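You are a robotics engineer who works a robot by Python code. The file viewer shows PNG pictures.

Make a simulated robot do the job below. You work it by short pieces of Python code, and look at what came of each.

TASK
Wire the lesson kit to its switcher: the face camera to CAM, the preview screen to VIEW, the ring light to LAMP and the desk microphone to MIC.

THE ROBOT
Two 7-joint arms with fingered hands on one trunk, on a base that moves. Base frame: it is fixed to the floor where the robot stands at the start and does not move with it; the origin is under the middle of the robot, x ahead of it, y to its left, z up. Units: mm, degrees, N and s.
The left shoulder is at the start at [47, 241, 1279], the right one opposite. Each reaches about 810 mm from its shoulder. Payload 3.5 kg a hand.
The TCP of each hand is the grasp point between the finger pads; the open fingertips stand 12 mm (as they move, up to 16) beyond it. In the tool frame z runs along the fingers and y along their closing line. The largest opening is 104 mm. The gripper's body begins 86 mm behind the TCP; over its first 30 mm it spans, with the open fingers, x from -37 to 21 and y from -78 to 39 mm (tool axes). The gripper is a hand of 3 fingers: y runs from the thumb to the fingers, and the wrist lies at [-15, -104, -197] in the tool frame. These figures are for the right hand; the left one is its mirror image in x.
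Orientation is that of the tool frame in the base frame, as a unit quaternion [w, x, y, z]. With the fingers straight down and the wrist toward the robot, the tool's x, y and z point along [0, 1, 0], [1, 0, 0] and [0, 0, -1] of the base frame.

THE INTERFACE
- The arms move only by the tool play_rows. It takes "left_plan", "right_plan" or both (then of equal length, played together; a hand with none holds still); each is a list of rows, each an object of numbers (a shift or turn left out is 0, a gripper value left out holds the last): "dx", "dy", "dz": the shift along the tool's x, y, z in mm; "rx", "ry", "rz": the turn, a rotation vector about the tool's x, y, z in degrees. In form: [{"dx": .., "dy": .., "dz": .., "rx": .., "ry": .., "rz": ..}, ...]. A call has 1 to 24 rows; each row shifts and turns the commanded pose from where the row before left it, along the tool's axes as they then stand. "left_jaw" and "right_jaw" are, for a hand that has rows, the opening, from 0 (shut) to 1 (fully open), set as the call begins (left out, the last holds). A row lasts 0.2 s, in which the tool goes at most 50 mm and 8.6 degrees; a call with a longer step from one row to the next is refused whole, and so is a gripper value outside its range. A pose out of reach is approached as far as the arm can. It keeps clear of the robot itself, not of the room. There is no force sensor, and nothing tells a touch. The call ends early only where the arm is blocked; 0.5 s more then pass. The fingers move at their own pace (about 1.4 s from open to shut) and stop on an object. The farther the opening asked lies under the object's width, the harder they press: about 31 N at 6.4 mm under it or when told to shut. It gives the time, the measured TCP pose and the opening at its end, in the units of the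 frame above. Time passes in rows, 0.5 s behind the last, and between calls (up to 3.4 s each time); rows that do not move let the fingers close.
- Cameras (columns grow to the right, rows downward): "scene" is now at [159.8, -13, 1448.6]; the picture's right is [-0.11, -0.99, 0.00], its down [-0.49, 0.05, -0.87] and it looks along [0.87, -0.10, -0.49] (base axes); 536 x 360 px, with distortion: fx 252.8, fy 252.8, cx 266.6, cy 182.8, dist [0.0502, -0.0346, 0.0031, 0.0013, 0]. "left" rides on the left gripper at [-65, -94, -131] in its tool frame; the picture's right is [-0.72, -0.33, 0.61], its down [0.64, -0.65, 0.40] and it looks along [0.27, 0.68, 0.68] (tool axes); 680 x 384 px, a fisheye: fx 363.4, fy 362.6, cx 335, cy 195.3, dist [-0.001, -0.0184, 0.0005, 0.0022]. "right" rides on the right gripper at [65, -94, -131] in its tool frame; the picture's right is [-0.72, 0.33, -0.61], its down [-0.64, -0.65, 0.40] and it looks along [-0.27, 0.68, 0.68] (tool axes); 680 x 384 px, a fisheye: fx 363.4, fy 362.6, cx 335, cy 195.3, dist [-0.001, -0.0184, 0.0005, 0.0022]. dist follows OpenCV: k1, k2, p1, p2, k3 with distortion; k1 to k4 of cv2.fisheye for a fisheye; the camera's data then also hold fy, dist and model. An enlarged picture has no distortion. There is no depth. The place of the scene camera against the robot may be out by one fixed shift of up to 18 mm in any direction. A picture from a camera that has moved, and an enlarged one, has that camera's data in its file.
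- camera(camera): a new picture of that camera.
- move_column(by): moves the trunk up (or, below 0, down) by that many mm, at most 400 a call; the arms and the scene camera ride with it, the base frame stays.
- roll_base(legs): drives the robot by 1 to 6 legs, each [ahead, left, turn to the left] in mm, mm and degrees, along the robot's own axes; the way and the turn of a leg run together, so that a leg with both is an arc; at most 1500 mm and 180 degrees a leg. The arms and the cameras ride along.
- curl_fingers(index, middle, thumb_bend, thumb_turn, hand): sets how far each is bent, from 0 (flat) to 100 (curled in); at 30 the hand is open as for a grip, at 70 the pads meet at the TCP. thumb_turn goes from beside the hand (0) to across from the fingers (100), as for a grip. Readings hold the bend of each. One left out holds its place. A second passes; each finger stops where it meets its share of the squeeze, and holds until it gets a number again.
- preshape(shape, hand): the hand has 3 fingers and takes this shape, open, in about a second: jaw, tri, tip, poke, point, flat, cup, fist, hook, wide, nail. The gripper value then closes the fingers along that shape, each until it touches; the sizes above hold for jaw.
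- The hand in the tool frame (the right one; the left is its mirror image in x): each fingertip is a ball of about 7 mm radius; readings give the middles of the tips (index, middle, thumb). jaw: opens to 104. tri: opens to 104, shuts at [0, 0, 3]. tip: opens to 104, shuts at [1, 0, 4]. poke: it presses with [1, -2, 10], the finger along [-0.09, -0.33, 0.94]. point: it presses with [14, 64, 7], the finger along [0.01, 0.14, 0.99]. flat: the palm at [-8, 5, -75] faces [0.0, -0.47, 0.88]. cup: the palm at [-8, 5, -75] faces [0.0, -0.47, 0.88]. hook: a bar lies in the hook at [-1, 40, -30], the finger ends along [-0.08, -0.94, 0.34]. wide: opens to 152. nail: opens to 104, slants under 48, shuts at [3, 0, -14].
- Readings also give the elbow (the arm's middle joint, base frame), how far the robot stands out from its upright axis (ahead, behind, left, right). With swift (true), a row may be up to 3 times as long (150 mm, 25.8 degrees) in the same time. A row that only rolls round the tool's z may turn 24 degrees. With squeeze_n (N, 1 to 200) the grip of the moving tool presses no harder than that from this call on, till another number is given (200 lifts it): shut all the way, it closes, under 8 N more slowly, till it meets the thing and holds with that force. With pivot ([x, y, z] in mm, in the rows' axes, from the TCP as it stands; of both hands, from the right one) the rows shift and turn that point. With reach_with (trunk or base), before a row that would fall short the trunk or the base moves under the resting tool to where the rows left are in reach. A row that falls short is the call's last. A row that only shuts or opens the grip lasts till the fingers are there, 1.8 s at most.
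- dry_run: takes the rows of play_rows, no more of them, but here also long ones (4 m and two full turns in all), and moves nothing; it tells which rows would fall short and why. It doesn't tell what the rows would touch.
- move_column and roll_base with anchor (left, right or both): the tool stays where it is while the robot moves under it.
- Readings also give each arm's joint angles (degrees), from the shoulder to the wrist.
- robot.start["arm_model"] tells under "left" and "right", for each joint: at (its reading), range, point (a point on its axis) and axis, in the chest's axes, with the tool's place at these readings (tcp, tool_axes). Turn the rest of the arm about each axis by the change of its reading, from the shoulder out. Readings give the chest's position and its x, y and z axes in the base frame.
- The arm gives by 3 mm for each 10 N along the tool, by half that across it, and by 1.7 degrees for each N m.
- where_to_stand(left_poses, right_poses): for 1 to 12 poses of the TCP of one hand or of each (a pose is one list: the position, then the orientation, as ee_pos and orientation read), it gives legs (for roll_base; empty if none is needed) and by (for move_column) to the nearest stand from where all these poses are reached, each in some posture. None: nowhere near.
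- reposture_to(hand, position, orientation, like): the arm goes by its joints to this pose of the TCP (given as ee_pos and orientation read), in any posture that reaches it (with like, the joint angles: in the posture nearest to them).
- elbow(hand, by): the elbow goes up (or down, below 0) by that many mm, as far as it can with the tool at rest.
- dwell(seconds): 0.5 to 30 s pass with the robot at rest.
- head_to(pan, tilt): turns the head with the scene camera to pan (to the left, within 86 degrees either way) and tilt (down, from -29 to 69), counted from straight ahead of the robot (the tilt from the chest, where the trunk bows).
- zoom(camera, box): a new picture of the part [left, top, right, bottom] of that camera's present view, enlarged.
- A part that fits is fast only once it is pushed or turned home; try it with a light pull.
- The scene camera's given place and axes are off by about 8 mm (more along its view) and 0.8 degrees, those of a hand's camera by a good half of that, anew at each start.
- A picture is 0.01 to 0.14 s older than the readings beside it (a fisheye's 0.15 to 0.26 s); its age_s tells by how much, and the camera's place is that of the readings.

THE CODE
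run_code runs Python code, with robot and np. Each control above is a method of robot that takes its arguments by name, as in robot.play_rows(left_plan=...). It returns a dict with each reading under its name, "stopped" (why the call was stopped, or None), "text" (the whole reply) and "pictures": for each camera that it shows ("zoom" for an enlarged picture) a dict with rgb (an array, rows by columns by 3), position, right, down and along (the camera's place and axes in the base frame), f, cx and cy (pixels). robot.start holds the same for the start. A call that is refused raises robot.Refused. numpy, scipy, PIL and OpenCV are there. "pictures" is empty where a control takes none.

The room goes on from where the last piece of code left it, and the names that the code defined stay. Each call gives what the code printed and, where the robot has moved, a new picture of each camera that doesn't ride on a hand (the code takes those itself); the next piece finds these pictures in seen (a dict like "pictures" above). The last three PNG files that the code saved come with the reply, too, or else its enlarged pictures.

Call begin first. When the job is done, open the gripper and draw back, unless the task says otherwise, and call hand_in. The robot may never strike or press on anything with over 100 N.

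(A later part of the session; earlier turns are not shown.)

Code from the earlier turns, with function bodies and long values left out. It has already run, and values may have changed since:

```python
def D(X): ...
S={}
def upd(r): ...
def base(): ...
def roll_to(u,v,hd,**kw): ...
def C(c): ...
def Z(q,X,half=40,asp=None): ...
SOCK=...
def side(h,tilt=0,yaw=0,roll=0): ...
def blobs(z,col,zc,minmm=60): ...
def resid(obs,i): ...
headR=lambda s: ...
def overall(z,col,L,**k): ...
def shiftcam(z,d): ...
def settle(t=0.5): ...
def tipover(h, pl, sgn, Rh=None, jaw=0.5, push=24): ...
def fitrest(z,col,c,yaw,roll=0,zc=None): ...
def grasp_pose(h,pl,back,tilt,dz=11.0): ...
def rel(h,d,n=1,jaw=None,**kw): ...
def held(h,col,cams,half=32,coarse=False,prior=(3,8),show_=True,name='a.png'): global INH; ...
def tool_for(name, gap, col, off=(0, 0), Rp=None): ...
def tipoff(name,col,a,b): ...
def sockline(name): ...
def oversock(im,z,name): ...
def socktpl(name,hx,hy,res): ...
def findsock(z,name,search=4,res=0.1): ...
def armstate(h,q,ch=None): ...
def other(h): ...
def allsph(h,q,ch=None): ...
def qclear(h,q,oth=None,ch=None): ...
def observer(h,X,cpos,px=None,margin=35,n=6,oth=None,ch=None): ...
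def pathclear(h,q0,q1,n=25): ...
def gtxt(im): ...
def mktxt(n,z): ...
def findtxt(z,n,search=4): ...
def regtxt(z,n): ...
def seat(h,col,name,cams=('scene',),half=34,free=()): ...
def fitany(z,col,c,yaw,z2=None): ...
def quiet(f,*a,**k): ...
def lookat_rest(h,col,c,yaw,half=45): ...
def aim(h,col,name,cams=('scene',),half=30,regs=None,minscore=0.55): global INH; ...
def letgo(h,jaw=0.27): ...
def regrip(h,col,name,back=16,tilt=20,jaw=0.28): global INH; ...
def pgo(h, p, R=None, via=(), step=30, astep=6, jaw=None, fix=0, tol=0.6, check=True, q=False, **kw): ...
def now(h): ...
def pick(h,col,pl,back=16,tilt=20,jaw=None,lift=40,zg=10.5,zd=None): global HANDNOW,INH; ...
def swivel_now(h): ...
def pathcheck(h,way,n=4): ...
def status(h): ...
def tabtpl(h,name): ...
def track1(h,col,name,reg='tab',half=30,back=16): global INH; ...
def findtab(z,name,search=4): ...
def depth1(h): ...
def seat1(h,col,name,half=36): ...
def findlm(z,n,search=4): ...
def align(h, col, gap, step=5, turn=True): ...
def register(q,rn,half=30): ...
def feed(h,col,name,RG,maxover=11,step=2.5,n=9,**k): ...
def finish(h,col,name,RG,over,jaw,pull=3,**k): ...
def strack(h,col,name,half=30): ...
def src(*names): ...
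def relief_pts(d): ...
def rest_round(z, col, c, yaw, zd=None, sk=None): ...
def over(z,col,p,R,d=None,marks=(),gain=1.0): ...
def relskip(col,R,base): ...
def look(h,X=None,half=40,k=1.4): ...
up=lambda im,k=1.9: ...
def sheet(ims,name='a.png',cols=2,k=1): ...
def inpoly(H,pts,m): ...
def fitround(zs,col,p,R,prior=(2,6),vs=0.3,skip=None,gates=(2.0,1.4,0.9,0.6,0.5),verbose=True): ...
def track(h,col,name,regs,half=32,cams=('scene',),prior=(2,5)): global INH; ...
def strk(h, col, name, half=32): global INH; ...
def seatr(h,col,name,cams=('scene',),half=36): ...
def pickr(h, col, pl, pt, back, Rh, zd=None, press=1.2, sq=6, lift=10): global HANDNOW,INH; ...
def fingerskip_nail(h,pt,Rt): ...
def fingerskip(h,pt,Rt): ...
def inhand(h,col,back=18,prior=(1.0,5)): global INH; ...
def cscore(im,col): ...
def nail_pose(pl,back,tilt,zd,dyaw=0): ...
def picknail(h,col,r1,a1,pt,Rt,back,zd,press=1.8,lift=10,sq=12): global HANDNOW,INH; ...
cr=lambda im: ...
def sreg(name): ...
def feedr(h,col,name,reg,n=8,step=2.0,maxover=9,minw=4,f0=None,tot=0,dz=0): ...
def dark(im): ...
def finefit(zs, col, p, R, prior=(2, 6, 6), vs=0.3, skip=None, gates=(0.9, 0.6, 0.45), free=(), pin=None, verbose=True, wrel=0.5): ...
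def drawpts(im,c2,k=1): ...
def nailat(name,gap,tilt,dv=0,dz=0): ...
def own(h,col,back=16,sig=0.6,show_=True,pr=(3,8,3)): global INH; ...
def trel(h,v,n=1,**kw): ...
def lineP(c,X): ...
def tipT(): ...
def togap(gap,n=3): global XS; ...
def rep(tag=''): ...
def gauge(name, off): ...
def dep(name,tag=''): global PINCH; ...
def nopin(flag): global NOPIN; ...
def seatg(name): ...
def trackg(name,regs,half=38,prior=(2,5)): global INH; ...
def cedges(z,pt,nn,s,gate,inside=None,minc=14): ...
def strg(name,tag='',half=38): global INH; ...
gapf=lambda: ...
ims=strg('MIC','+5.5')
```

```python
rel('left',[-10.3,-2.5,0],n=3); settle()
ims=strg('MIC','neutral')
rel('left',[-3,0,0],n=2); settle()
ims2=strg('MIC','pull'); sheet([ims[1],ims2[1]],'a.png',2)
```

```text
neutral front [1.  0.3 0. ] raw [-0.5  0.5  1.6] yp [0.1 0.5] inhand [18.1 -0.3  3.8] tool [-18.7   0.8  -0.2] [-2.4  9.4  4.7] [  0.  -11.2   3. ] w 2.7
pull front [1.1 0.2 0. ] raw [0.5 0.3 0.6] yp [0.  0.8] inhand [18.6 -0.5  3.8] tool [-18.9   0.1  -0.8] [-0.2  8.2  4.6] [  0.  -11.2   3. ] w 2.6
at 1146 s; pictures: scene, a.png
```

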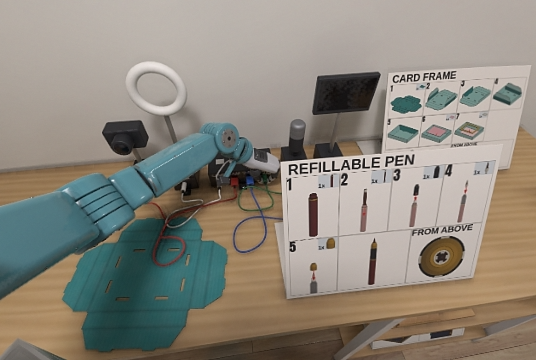

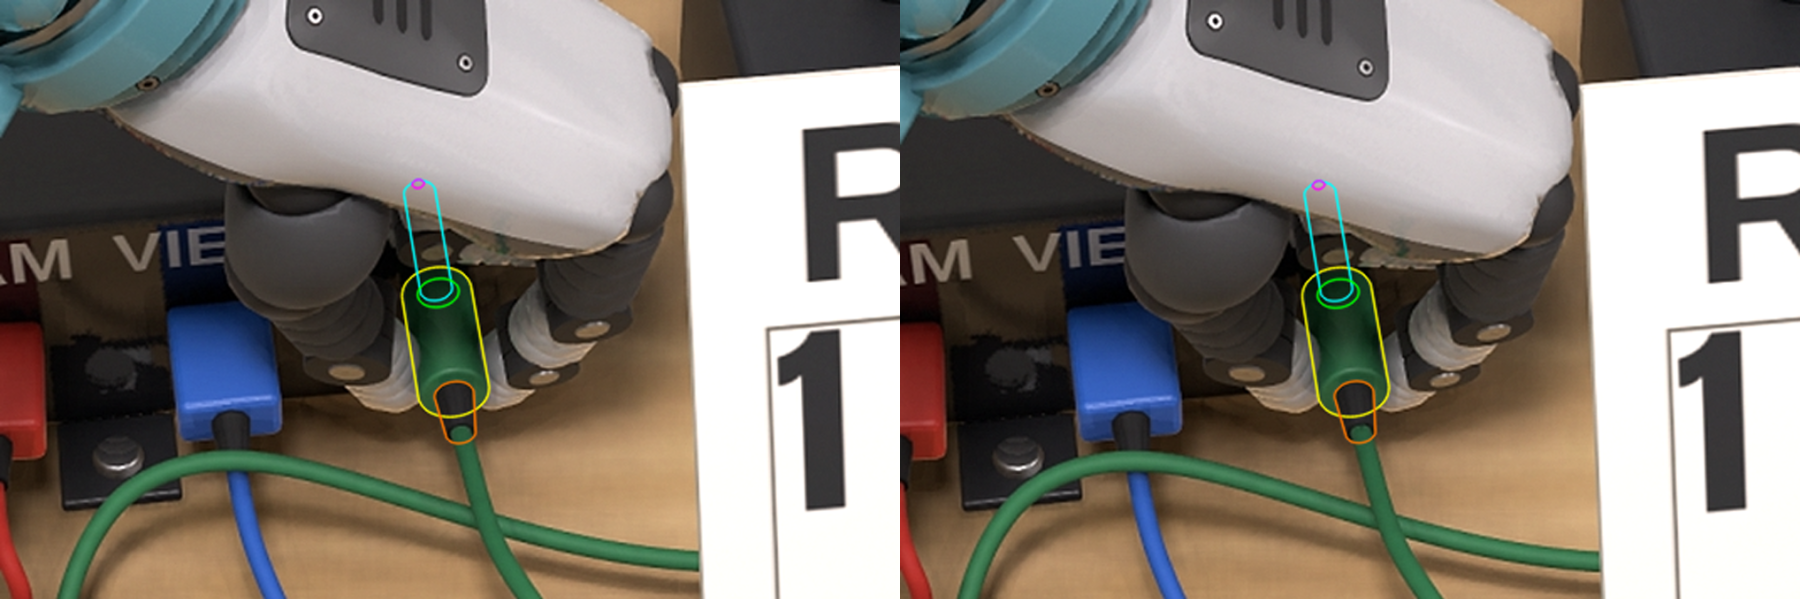

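```python
rel('left',[10,2.0,0],n=3); settle()
ims=strg('MIC','repress')
rel('left',[-6.5,-2.0,0],n=2); settle()
ims=strg('MIC','neutral')
rel('left',[0,0,0],n=3,jaw=0.19); settle(); print(S['left_width'],gapf(),S['left_fingertips'])
ims2=strg('MIC','open'); sheet(ims2,'a.png',2)
```

```text
repress front [0.9 0.3 0. ] raw [-0.2  0.4  1.1] yp [0.2 0.4] inhand [17.5 -0.1  3.8] tool [-18.2   0.8  -0.5] [-0.2  8.2  4.6] [ -0.7 -11.4   3.4] w 2.7
neutral front [0.9 0.3 0. ] raw [0.4 0.4 0.5] yp [0.3 0.5] inhand [18.2 -0.7  3.6] tool [-18.1   0.5  -0.8] [-0.2  8.2  4.6] [ -0.2 -11.1   3.3] w 2.7
21.7 34.099999999999994 [[0.5, 16.9, 3.6], [9.4, -3.2, -46.4], [-0.9, -17.2, 2.9]]
open front [ 0.6  0.2 -0. ] raw [-0.2  0.3  0.8] yp [0.2 0.6] inhand [16.6 -1.5  4. ] tool [-17.2   0.2   0.8] [ 0.5 16.9  3.6] [ -0.9 -17.2   2.9] w 21.7
at 1151 s; pictures: scene, a.png
```

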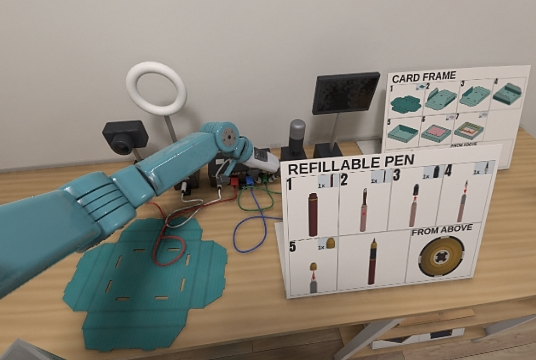

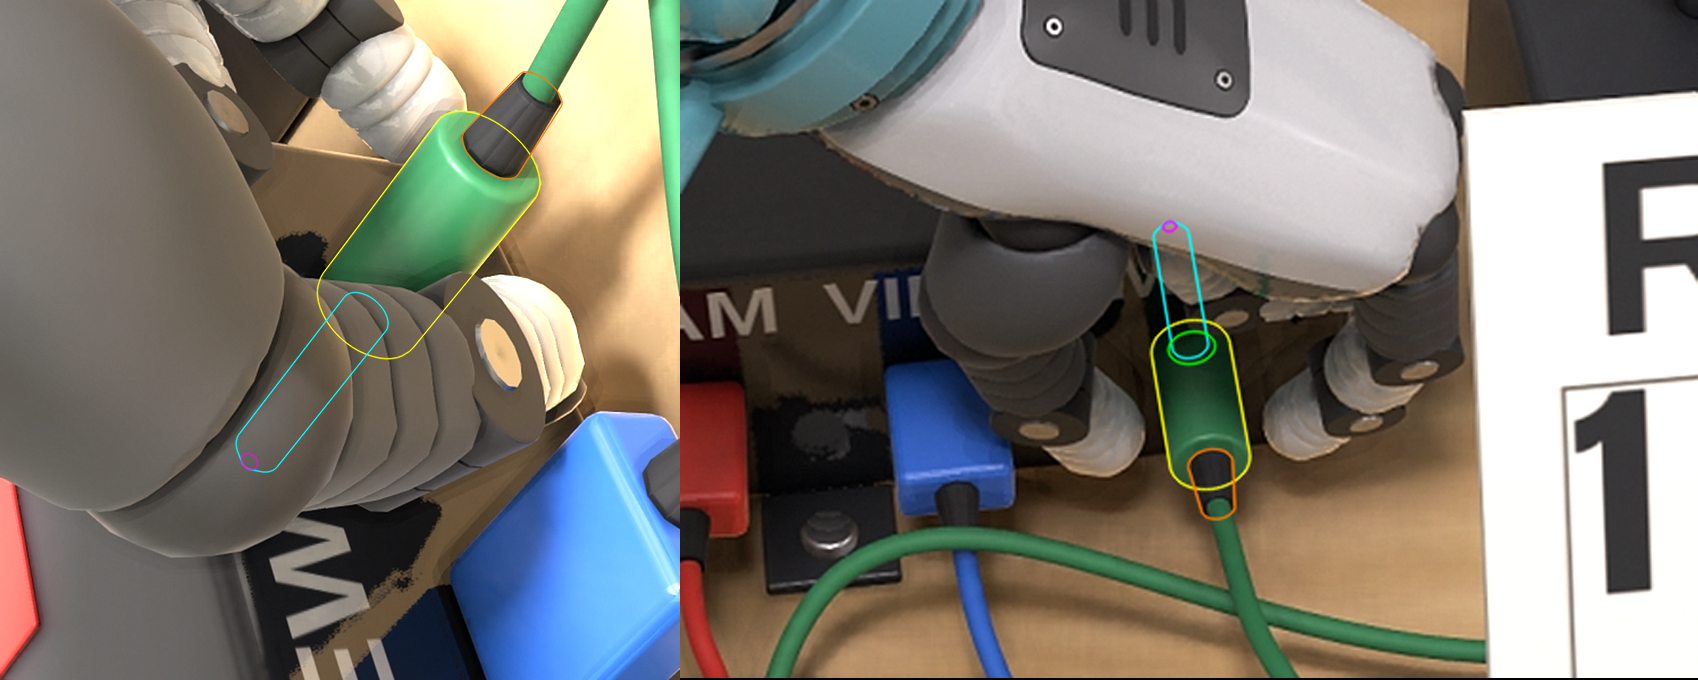

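```python
rel('left',[-8,0,28],n=3); rel('left',[-25,0,25],n=2); settle(); status('left')
ims=seatg('MIC')
q=C('scene'); z=Z(q,np.array(SOCK['VIEW'])+[-10,20,6],110)
sheet(ims+[np.clip(z['rgb']*1.4,0,255).astype(np.uint8)],'a.png',3)
```

```text
clear [(74, 'mic', 'palm'), (86, 'ring', 'wrist'), (98, 'ring', 'fore'), (98, 'switcher', 'palm')] swivel 129
label [-0.71 -0.48 -0.41] 0.6562181115150452
green p [1268.01  -24.59  880.61] ypr [ 1.15 -0.38] n [57, 33] rms [0.14, 0.26] shift []
green p [1267.79  -24.56  880.77] yp [0.52 0.15] n [66, 33, 0] rms [0.09, 0.04, None] shift [] {}
(array([ 0.87, -0.14,  0.08]), np.float64(0.8825617848895504))
at 1153 s; pictures: scene, a.png
```

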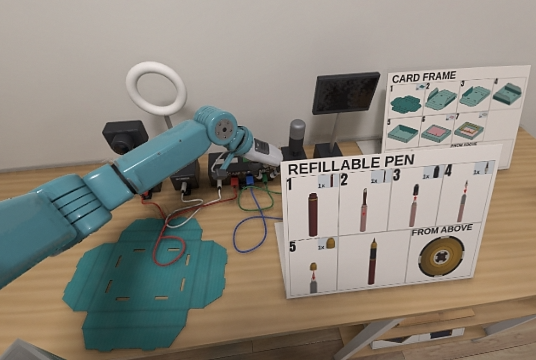

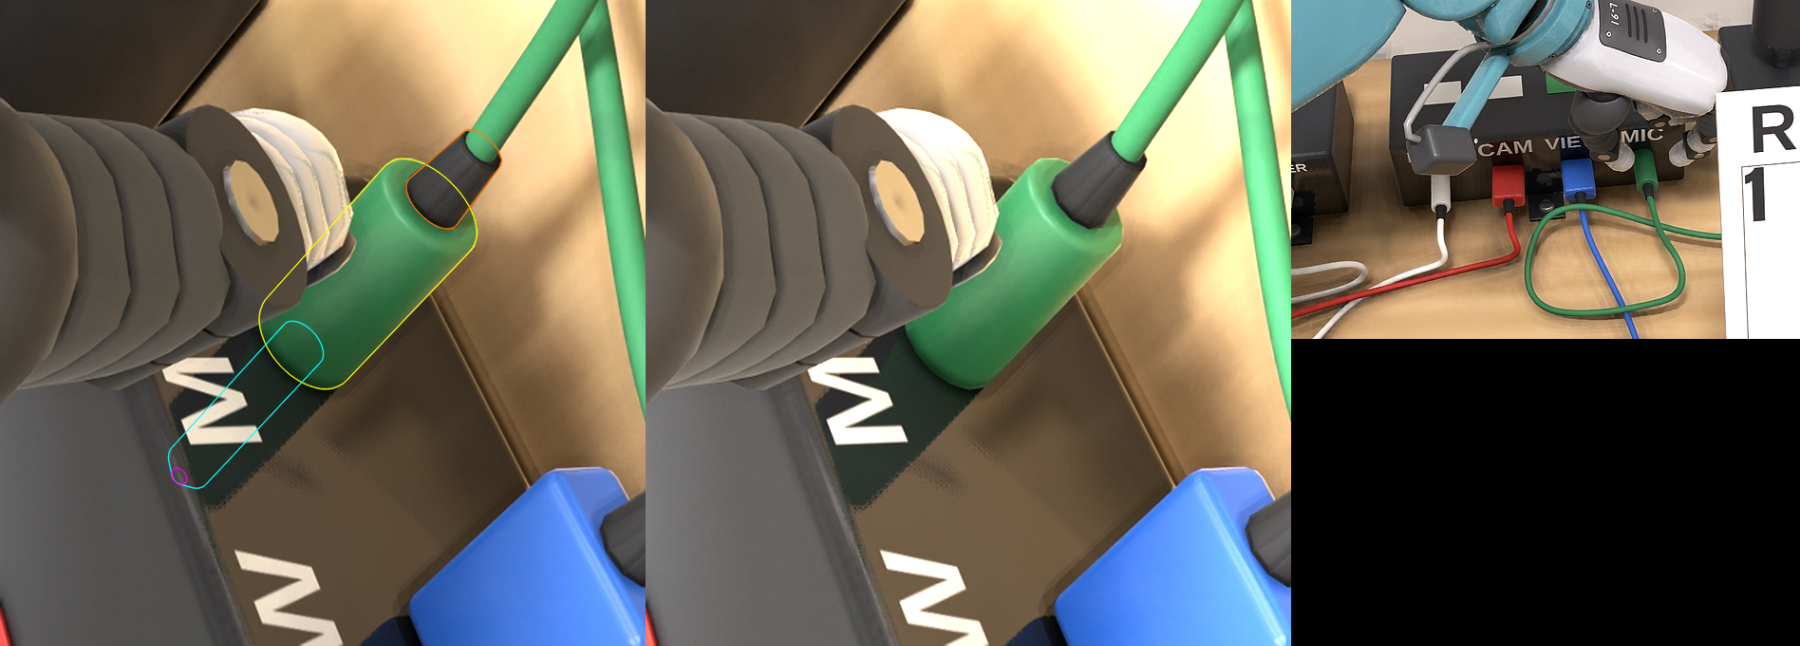

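```python
l=C('left'); print(now('left')[0], D(l['position']) if False else l['position'])
ims=[l['rgb']]
for n in ['MOUT','VIDEO']:
    try:
        z=Z(l,np.array(SOCK[n])+[-12,0,4],45); ims.append(np.clip(z['rgb']*1.3,0,255).astype(np.uint8))
    except Exception as e: print(n,e)
sheet(ims,'a.png',3)
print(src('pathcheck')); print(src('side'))
```

```text
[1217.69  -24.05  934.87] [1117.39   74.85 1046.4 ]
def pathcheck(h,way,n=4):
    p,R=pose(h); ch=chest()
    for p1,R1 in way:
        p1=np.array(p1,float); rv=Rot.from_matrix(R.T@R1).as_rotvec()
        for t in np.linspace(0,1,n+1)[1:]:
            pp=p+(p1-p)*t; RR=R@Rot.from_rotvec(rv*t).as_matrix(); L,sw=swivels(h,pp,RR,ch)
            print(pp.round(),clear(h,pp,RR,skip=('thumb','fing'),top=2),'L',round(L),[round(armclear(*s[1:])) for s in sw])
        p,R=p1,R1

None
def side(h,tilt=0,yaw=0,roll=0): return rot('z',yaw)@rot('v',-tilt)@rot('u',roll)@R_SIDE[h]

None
at 1153 s; pictures: a.png
```

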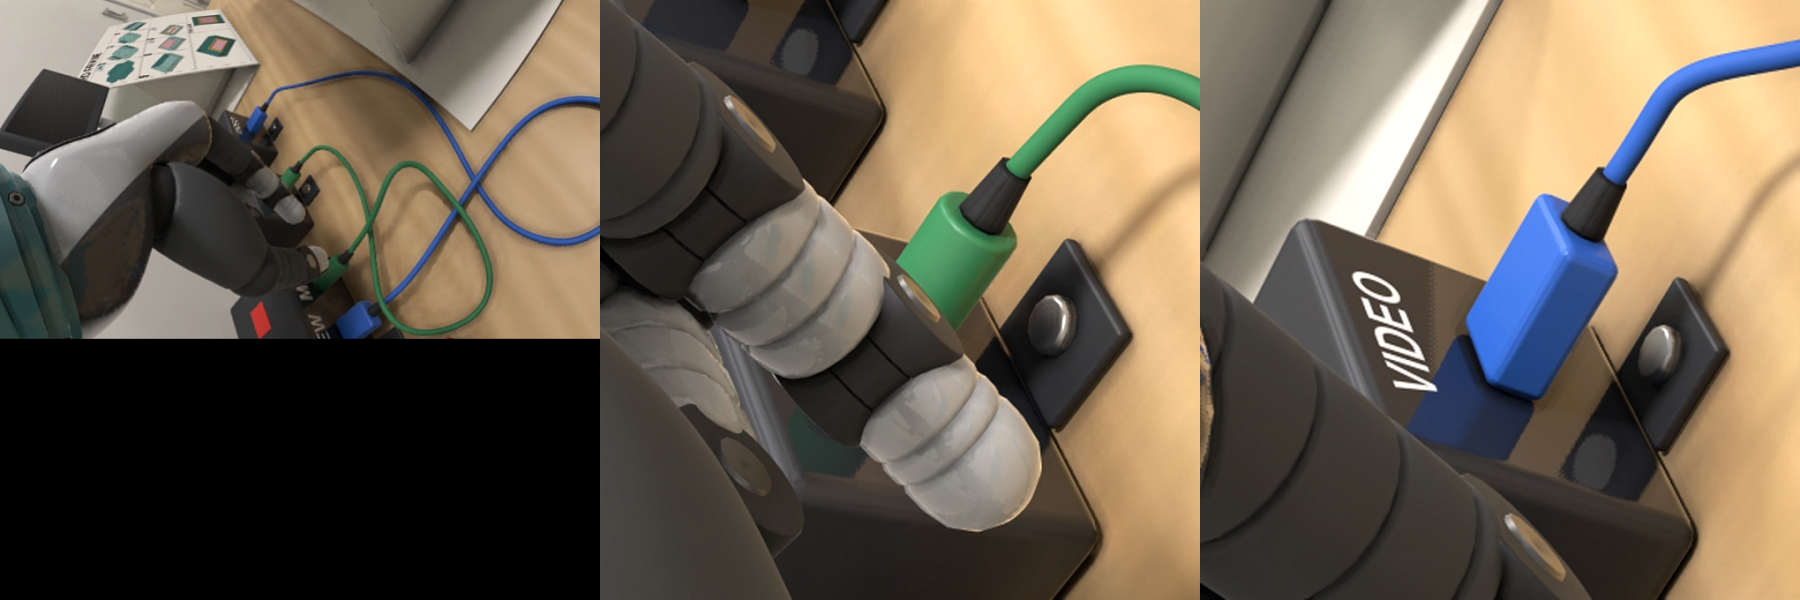

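```python
p,R=now('left')
pathcheck('left',[(np.array([1190,55,945]),R)],n=3)
pathcheck('left',[(np.array([1190,55,945]),R),(np.array([1150,160,960]),side('left',20,10)),(np.array([1120,260,980]),side('left',25,20))],n=2)
```

```text
[1209.    3.  938.] [(85, 'ring', 'wrist'), (97, 'ring', 'flange')] L 465 [99, 95, 94, 96, 101, 106, 112]
[1199.   29.  942.] [(89, 'ring', 'wrist'), (97, 'ring', 'flange')] L 447 [104, 101, 102, 105, 109, 115, 119]
[1190.   55.  945.] [(97, 'ring', 'wrist'), (99, 'ring', 'flange')] L 431 [111, 110, 111, 114, 119, 125, 128]
[1204.   16.  940.] [(86, 'ring', 'wrist'), (97, 'ring', 'flange')] L 456 [101, 97, 97, 100, 105, 110, 115]
[1190.   55.  945.] [(97, 'ring', 'wrist'), (99, 'ring', 'flange')] L 431 [111, 110, 111, 114, 119, 125, 128]
[1170.  108.  952.] [(124, 'poster', 'palm'), (125, 'ring', 'flange')] L 386 [145, 145, 147, 152, 155, 145, 119]
[1150.  160.  960.] [(143, 'ring', 'palm'), (145, 'lens', 'flange')] L 347 [178, 180, 181, 181, 181, 138, 112]
[1135.  210.  970.] [(150, 'lens', 'palm'), (155, 'lens', 'flange')] L 318 [208, 211, 212, 212, 213, 141, 114]
[1120.  260.  980.] [(146, 'lens', 'palm'), (166, 'facecam', 'palm')] L 296 [237, 241, 243, 241, 222, 153, 118]
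at 1153 s; pictures: none, as the robot has not moved
```

```python
pgo('left',[1190,55,945],R)
l=C('left')
ims=[l['rgb']]
for n in ['MIC','MOUT','VIDEO','VIEW']:
    try:
        z=Z(l,np.array(SOCK[n])+[-12,0,4],42); ims.append(np.clip(z['rgb']*1.3,0,255).astype(np.uint8))
    except Exception as e: print(n,e)
sheet(ims,'a.png',3)
```

```text
left at [1190.45   54.83  944.37] err [-0.45  0.17  0.63] [ 0.02 -0.1  -0.02] w 21.7 elbow [ 982.  380. 1129.] q [ 30.  47. -33.  96.  65. -57. -43.]
at 1154 s; pictures: scene, a.png
```

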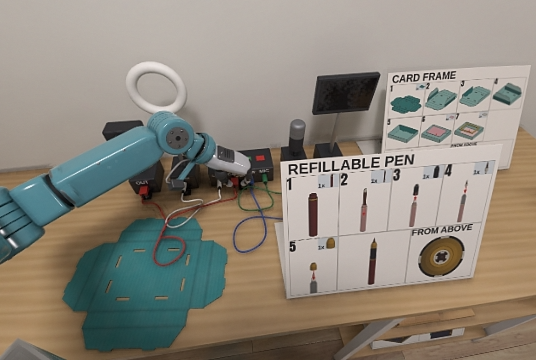

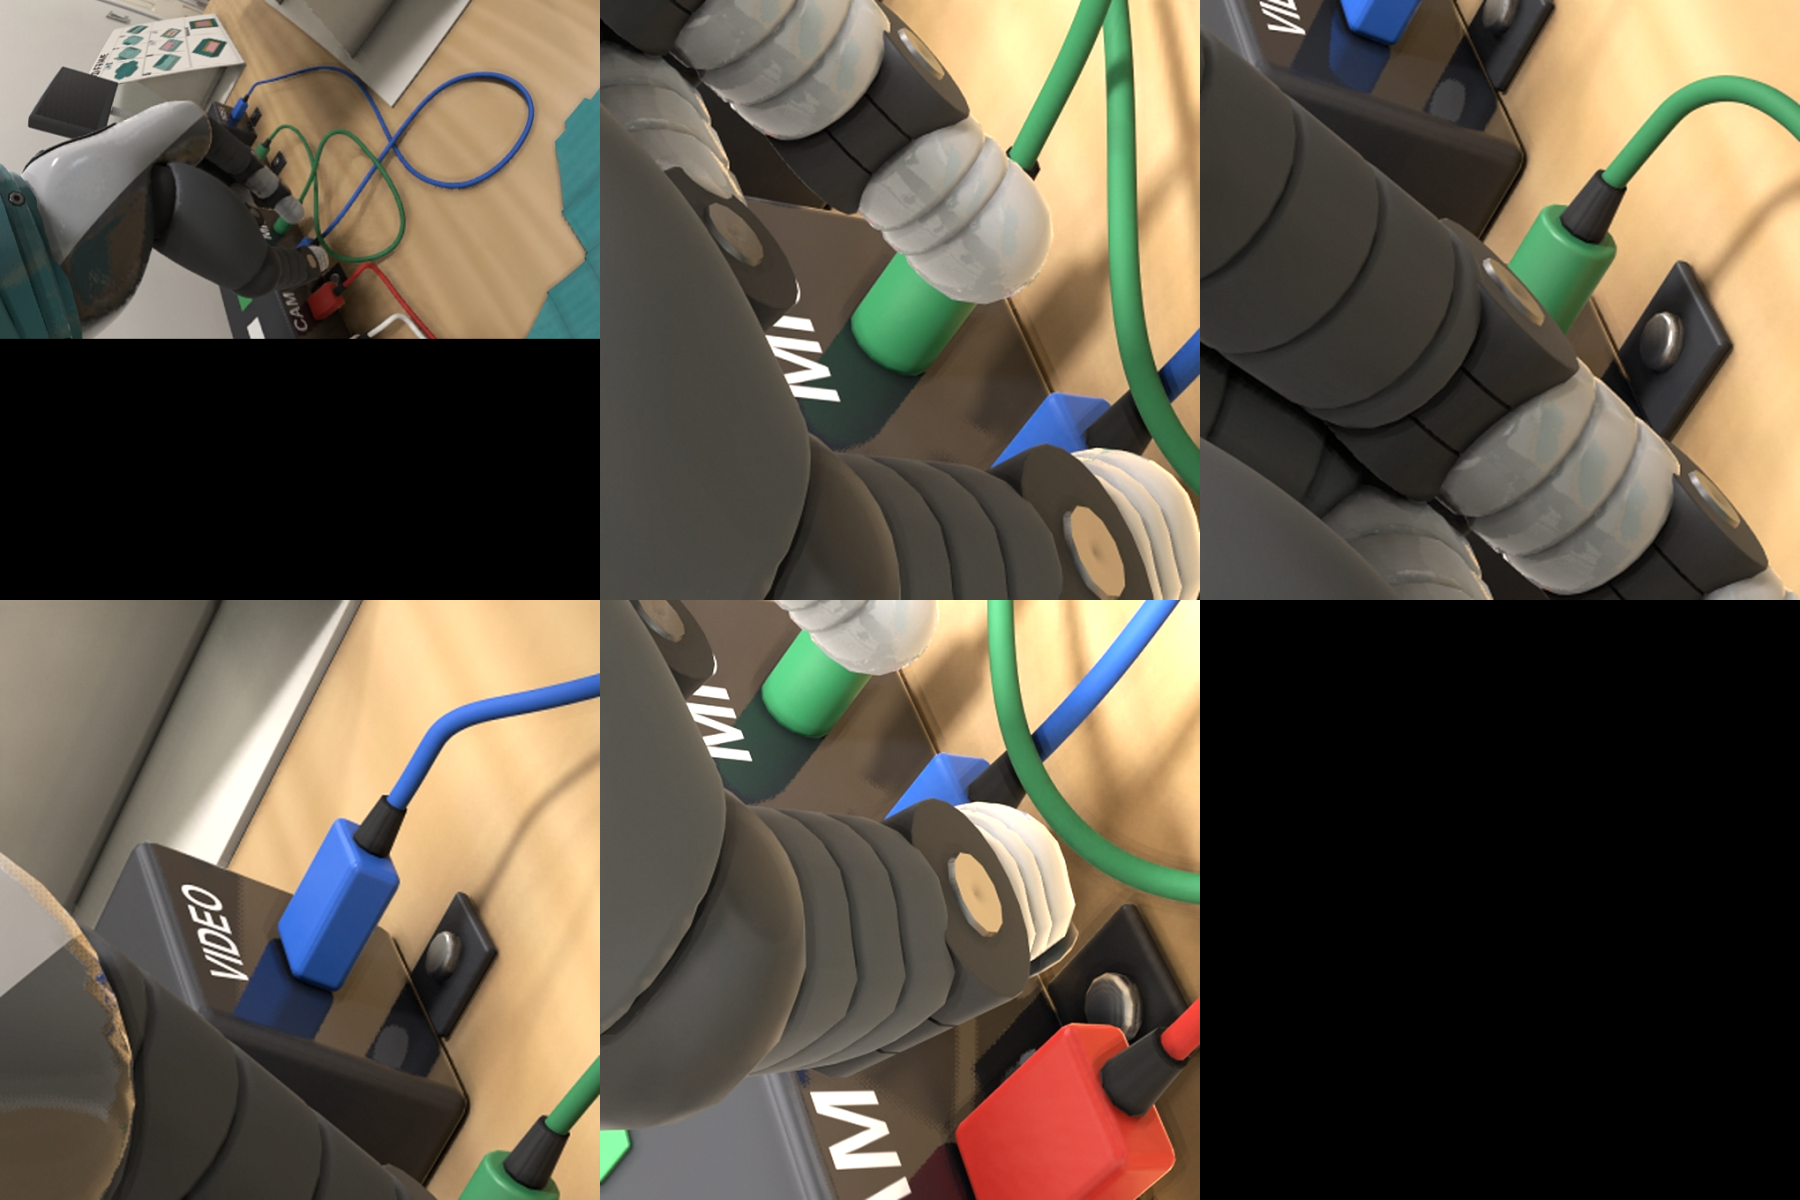

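```python
rel('left',[0,0,0],n=6,jaw=0.9); settle()
l=C('left')
ims=[l['rgb']]
for n in ['MIC','MOUT','VIDEO','VIEW','CAM']:
    try:
        z=Z(l,np.array(SOCK[n])+[-12,0,4],42); ims.append(np.clip(z['rgb']*1.3,0,255).astype(np.uint8))
    except Exception as e: print(n,e)
sheet(ims,'a.png',3)
```

```text
at 1157 s; pictures: scene, a.png
```

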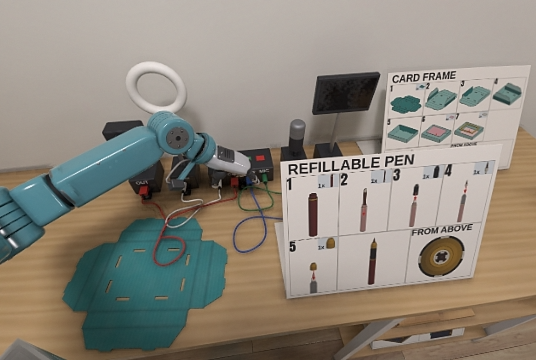

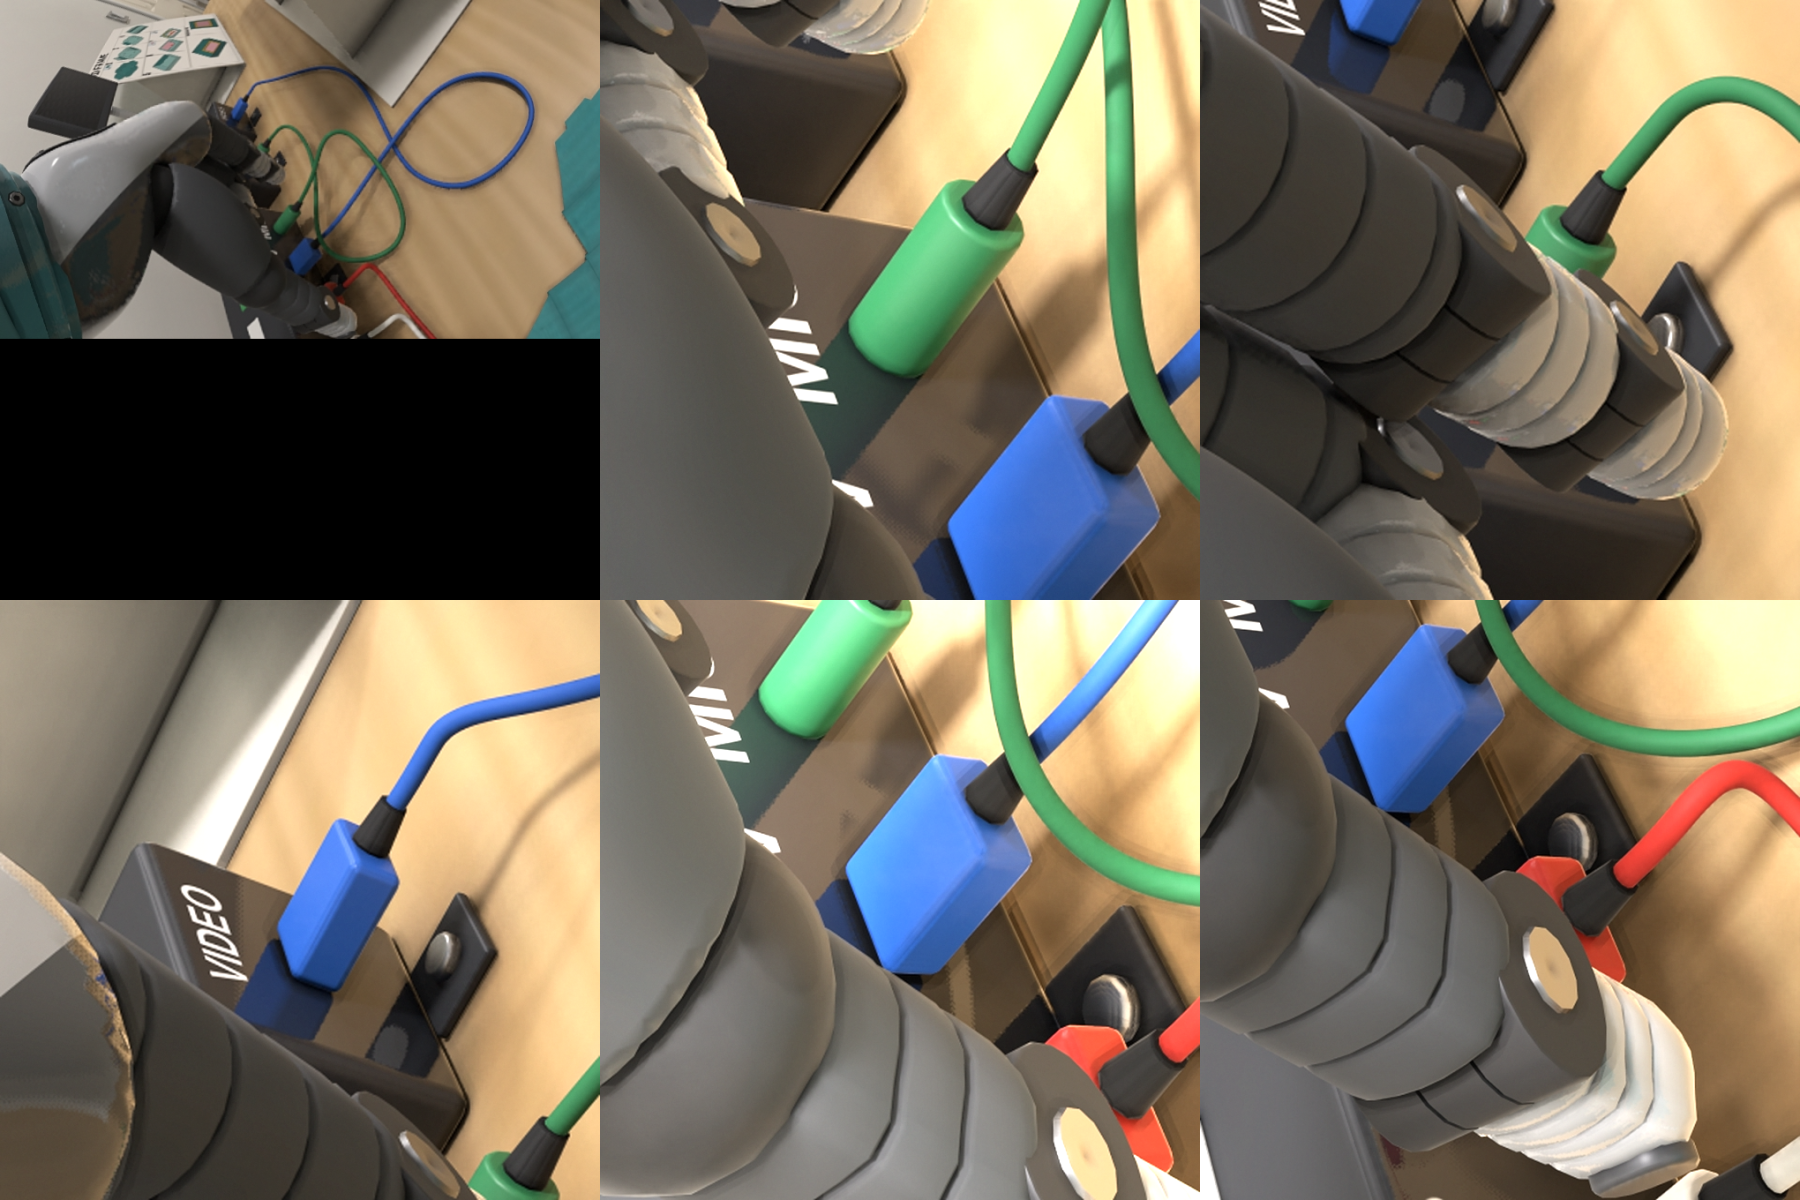

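```python
pathcheck('left',[(np.array([1195,60,1000]),R)],n=2)
pgo('left',[1195,60,1000],R)
l=C('left')
ims=[l['rgb']]
for n in ['MOUT','VIDEO']:
    try:
        z=Z(l,np.array(SOCK[n])+[-12,0,4],42); ims.append(np.clip(z['rgb']*1.3,0,255).astype(np.uint8))
    except Exception as e: print(n,e)
sheet(ims,'a.png',3)
```

```text
[1193.   58.  973.] [(94, 'ring', 'wrist'), (95, 'ring', 'flange')] L 423 [109, 108, 108, 111, 116, 121, 124]
[1195.   60. 1000.] [(92, 'ring', 'flange'), (92, 'ring', 'wrist')] L 415 [110, 108, 107, 110, 114, 118, 121]
left at [1194.94   58.81  999.96] err [0.06 1.19 0.04] [ 0.02 -0.01  0.1 ] w 94.8 elbow [ 996.  387. 1150.] q [ 35.  50. -31. 101.  68. -64. -39.]
at 1158 s; pictures: scene, a.png
```

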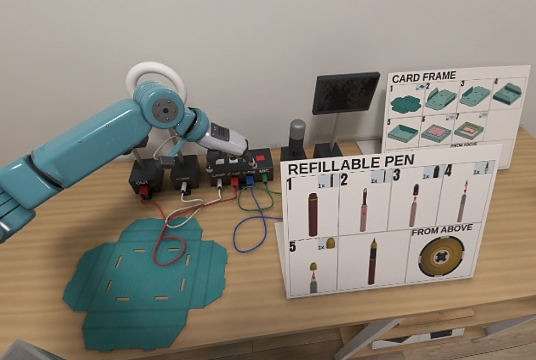

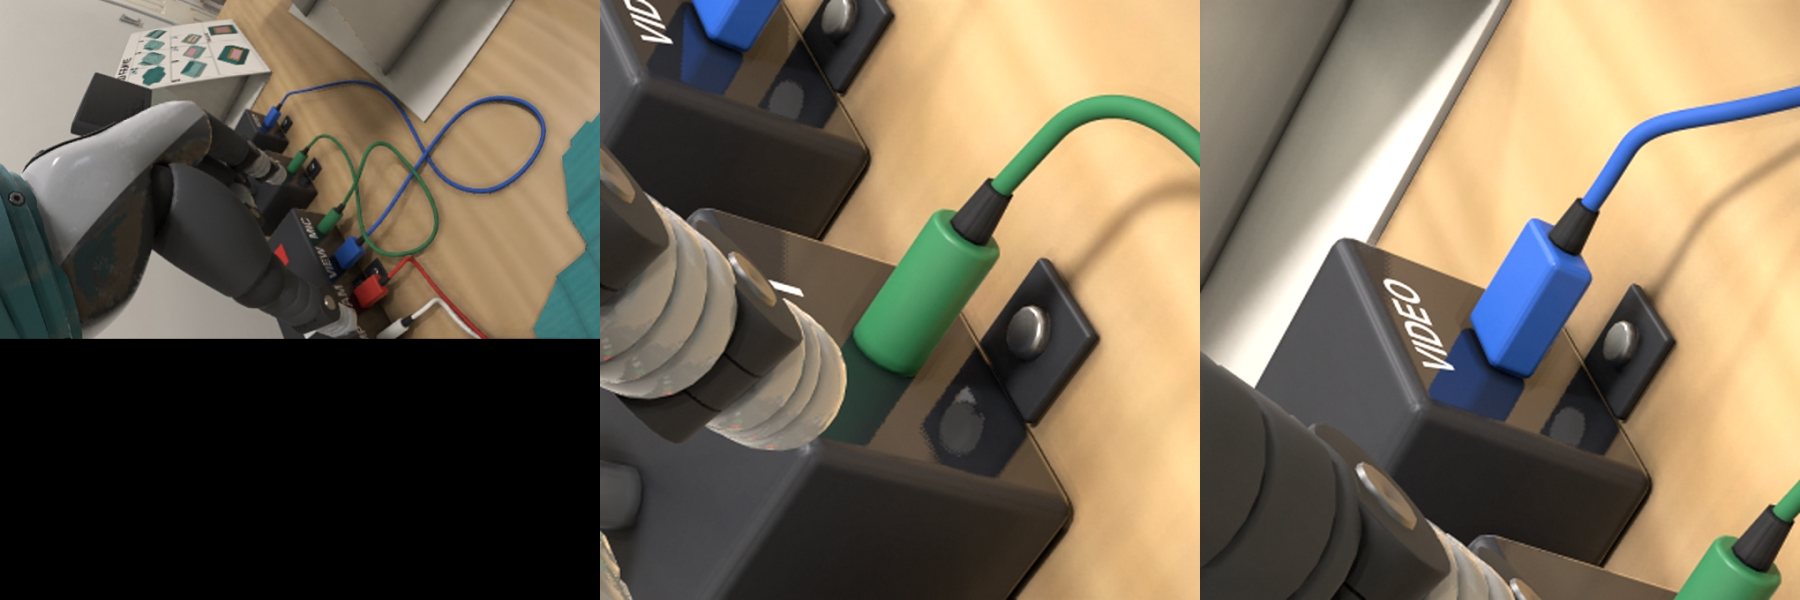

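```python
way=[(np.array([1150,160,985]),side('left',20,10)),(np.array([1120,260,985]),side('left',25,20))]
pathcheck('left',way,n=2)
pgo('left',way[1][0],way[1][1],via=[way[0]])
l=C('left'); q=C('scene')
ims=[l['rgb']]
for n in ['POWER','LAMP','CAM']:
    try:
        z=Z(l,np.array(SOCK[n])+[-12,0,4],42); ims.append(np.clip(z['rgb']*1.3,0,255).astype(np.uint8))
    except Exception as e: print(n,e)
z=Z(q,np.array(SOCK['CAM'])+[-10,-20,6],100); ims.append(np.clip(z['rgb']*1.3,0,255).astype(np.uint8))
sheet(ims,'a.png',3)
```

```text
[1173.  110.  993.] [(114, 'poster', 'palm'), (121, 'ring', 'palm')] L 372 [145, 144, 145, 149, 154, 155, 127]
[1150.  160.  985.] [(139, 'ring', 'palm'), (148, 'poster', 'palm')] L 336 [180, 181, 185, 190, 191, 142, 114]
[1135.  210.  985.] [(153, 'lens', 'palm'), (156, 'ring', 'palm')] L 311 [209, 214, 219, 219, 218, 141, 113]
[1120.  260.  985.] [(146, 'lens', 'palm'), (166, 'facecam', 'palm')] L 293 [240, 243, 246, 240, 223, 152, 117]
left at [1118.24  260.75  985.6 ] err [ 1.76 -0.75 -0.6 ] [ 0.04  0.04 -0.12] w 94.8 elbow [ 929.  515. 1368.] q [ 14. 105. -55. 132.  -1. -22.  54.]
at 1161 s; pictures: scene, a.png
```

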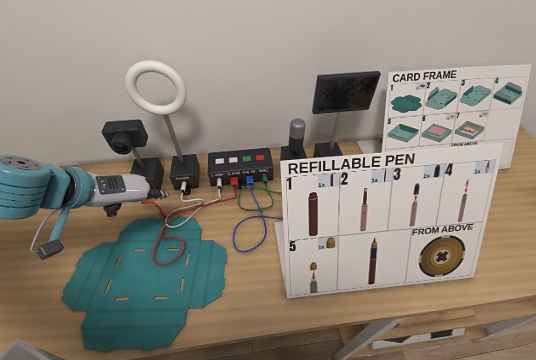

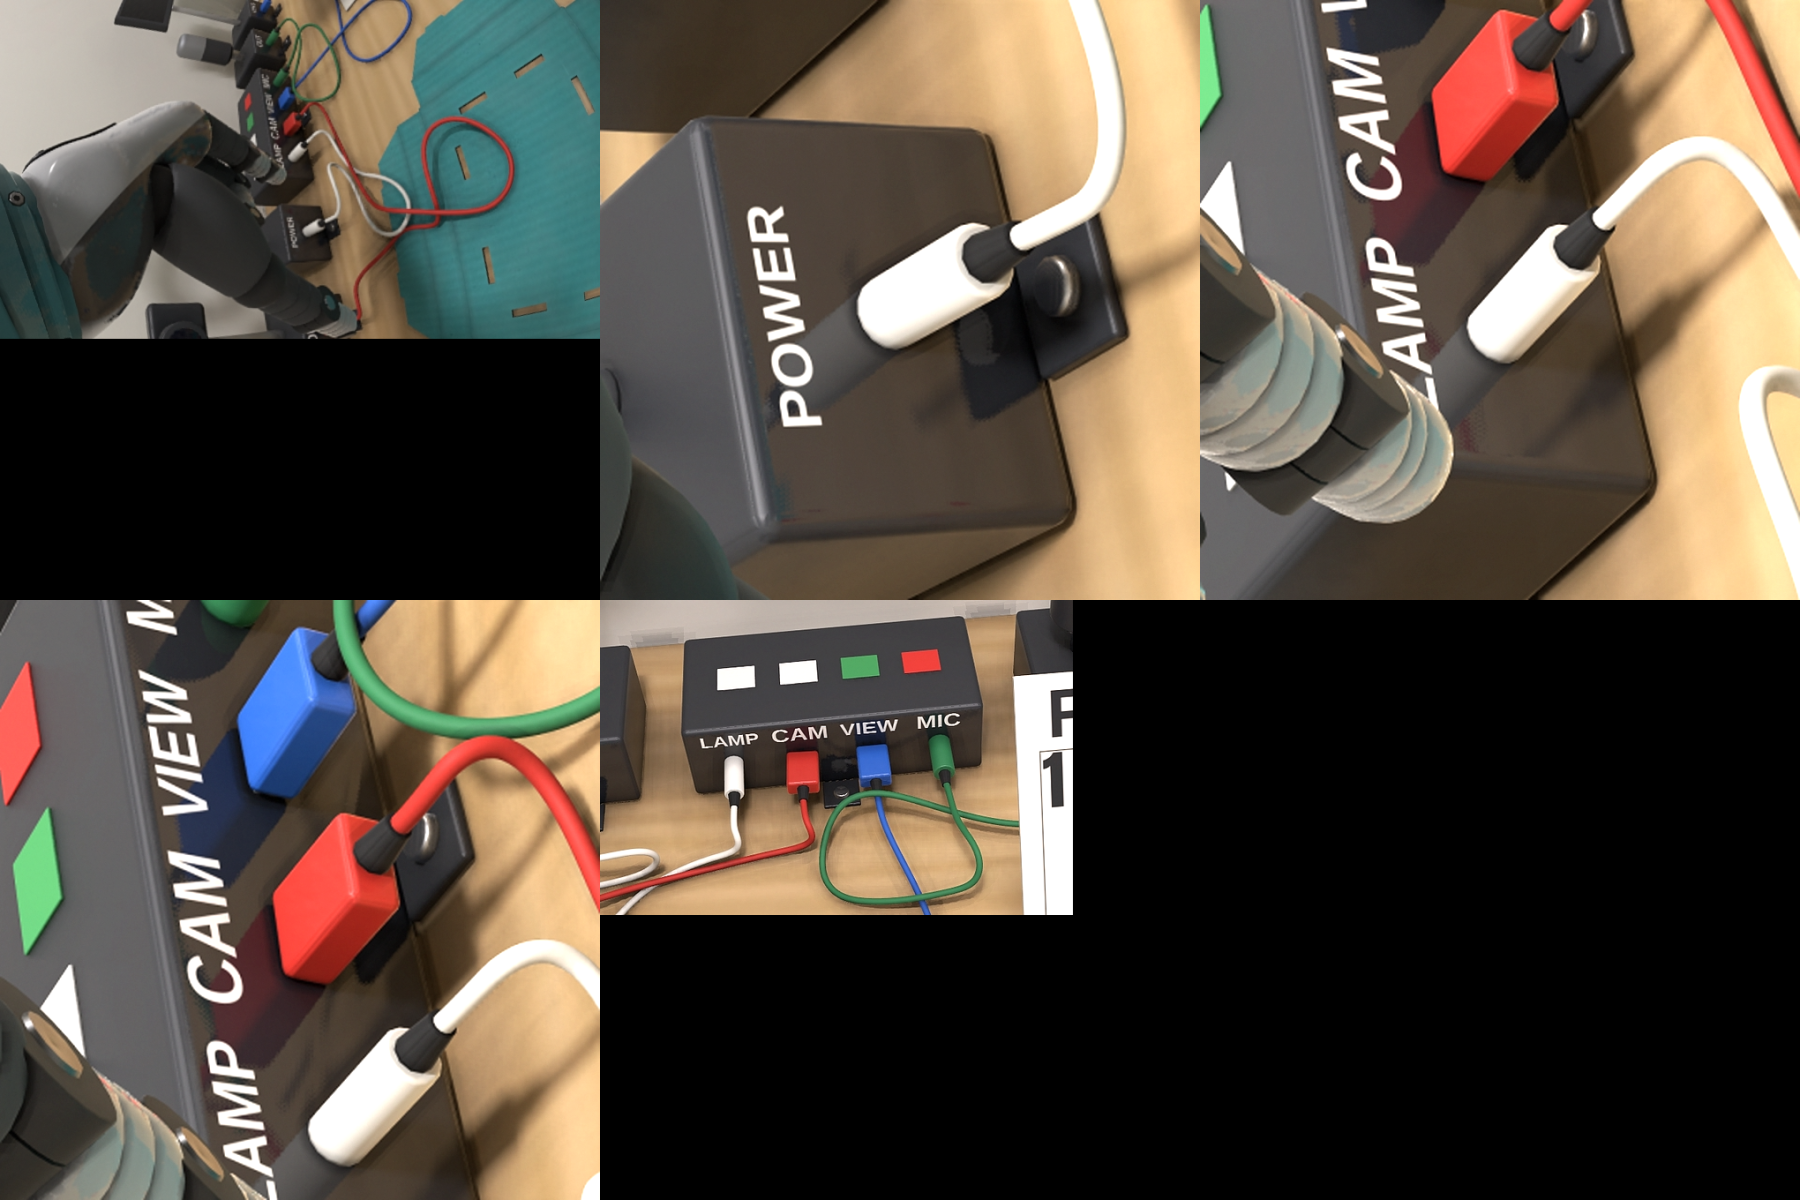

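```python
status('left'); status('right'); base()
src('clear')
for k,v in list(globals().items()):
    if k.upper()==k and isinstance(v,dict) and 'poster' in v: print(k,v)
print(now('right')[0], D(S['right_elbow']))
print({k:S[k] for k in S if 'out' in k.lower() or 'robot' in k.lower()})
```

```text
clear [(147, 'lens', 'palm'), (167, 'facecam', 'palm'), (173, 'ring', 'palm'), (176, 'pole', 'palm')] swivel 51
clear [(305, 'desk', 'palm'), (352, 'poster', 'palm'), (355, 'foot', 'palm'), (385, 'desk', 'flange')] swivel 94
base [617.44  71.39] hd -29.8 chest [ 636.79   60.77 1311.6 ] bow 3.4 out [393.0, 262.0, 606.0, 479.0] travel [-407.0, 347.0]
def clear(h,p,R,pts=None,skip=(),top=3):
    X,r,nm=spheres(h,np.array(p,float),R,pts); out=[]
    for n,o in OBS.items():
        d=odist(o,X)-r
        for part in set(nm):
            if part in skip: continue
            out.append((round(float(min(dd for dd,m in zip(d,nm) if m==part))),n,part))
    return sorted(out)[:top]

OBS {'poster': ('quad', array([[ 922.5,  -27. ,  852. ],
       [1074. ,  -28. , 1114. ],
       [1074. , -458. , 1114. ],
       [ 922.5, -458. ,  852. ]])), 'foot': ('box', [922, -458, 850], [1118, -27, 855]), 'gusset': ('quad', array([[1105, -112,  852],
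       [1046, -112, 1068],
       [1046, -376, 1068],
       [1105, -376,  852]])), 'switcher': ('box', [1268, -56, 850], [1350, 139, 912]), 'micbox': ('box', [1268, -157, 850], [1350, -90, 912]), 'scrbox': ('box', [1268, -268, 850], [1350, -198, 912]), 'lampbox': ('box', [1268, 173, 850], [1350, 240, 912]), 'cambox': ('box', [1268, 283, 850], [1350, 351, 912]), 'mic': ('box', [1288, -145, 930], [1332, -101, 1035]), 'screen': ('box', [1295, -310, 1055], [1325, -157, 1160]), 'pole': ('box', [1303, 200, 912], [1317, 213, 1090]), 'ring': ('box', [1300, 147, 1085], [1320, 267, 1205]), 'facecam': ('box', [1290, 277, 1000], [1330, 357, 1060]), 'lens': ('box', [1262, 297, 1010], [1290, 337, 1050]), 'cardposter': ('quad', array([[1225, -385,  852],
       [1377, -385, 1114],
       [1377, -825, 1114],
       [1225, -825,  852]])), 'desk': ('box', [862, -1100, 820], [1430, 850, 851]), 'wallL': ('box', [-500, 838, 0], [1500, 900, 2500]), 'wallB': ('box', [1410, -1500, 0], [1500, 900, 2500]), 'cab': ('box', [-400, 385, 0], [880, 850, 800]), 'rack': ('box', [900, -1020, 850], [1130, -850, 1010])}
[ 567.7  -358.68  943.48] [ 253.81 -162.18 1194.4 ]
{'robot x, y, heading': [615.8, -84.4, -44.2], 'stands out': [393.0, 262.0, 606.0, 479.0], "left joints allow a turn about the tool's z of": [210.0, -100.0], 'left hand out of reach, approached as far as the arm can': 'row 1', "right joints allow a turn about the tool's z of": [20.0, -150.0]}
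at 1161 s; pictures: none, as the robot has not moved
```

```python
rel('left',[0,0,0],n=2,jaw=1.0); rel('right',[0,0,0],n=6,jaw=1.0)
r=roll_to(470,60,-30); print(r['stopped'])
upd(robot.dwell(seconds=3))
status('left'); status('right'); print(now('left')[0],now('right')[0],S['left_width'],S['right_width'])
q=C('scene')
ims=[]
for X,hf in [(np.array(SOCK['OUT'])+[-12,0,4],50),(np.array(SOCK['POWER'])+[-12,50,60],170),(np.array(SOCK['CAM'])+[-10,-20,6],100)]:
    z=Z(q,X,hf); ims.append(np.clip(z['rgb']*1.3,0,255).astype(np.uint8))
l=C('left'); ims.append(l['rgb'])
try:
    z=Z(l,np.array(SOCK['OUT'])+[-12,0,4],42); ims.append(np.clip(z['rgb']*1.3,0,255).astype(np.uint8))
except Exception as e: print(e)
sheet(ims,'a.png',3)
from PIL import Image
Image.fromarray(np.hstack([up(robot.start['pictures']['scene']['rgb'],2)[:, :],up(q['rgb'],2)])).save('b.png')
```

```text
base [474.    60.69] hd -29.8 chest [ 490.16   48.01 1310.7 ] bow 3.3 out [393.0, 262.0, 605.0, 479.0] travel [-405.0, 349.0]
None
clear [(190, 'desk', 'palm'), (221, 'desk', 'cam'), (228, 'desk', 'flange'), (230, 'poster', 'palm')] swivel 52
clear [(436, 'desk', 'palm'), (487, 'poster', 'palm'), (490, 'foot', 'palm'), (515, 'desk', 'flange')] swivel 94
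[972.55 248.87 985.51] [ 420.13 -371.58  944.03] 95.0 96.6
at 1177 s; pictures: scene, a.png
```

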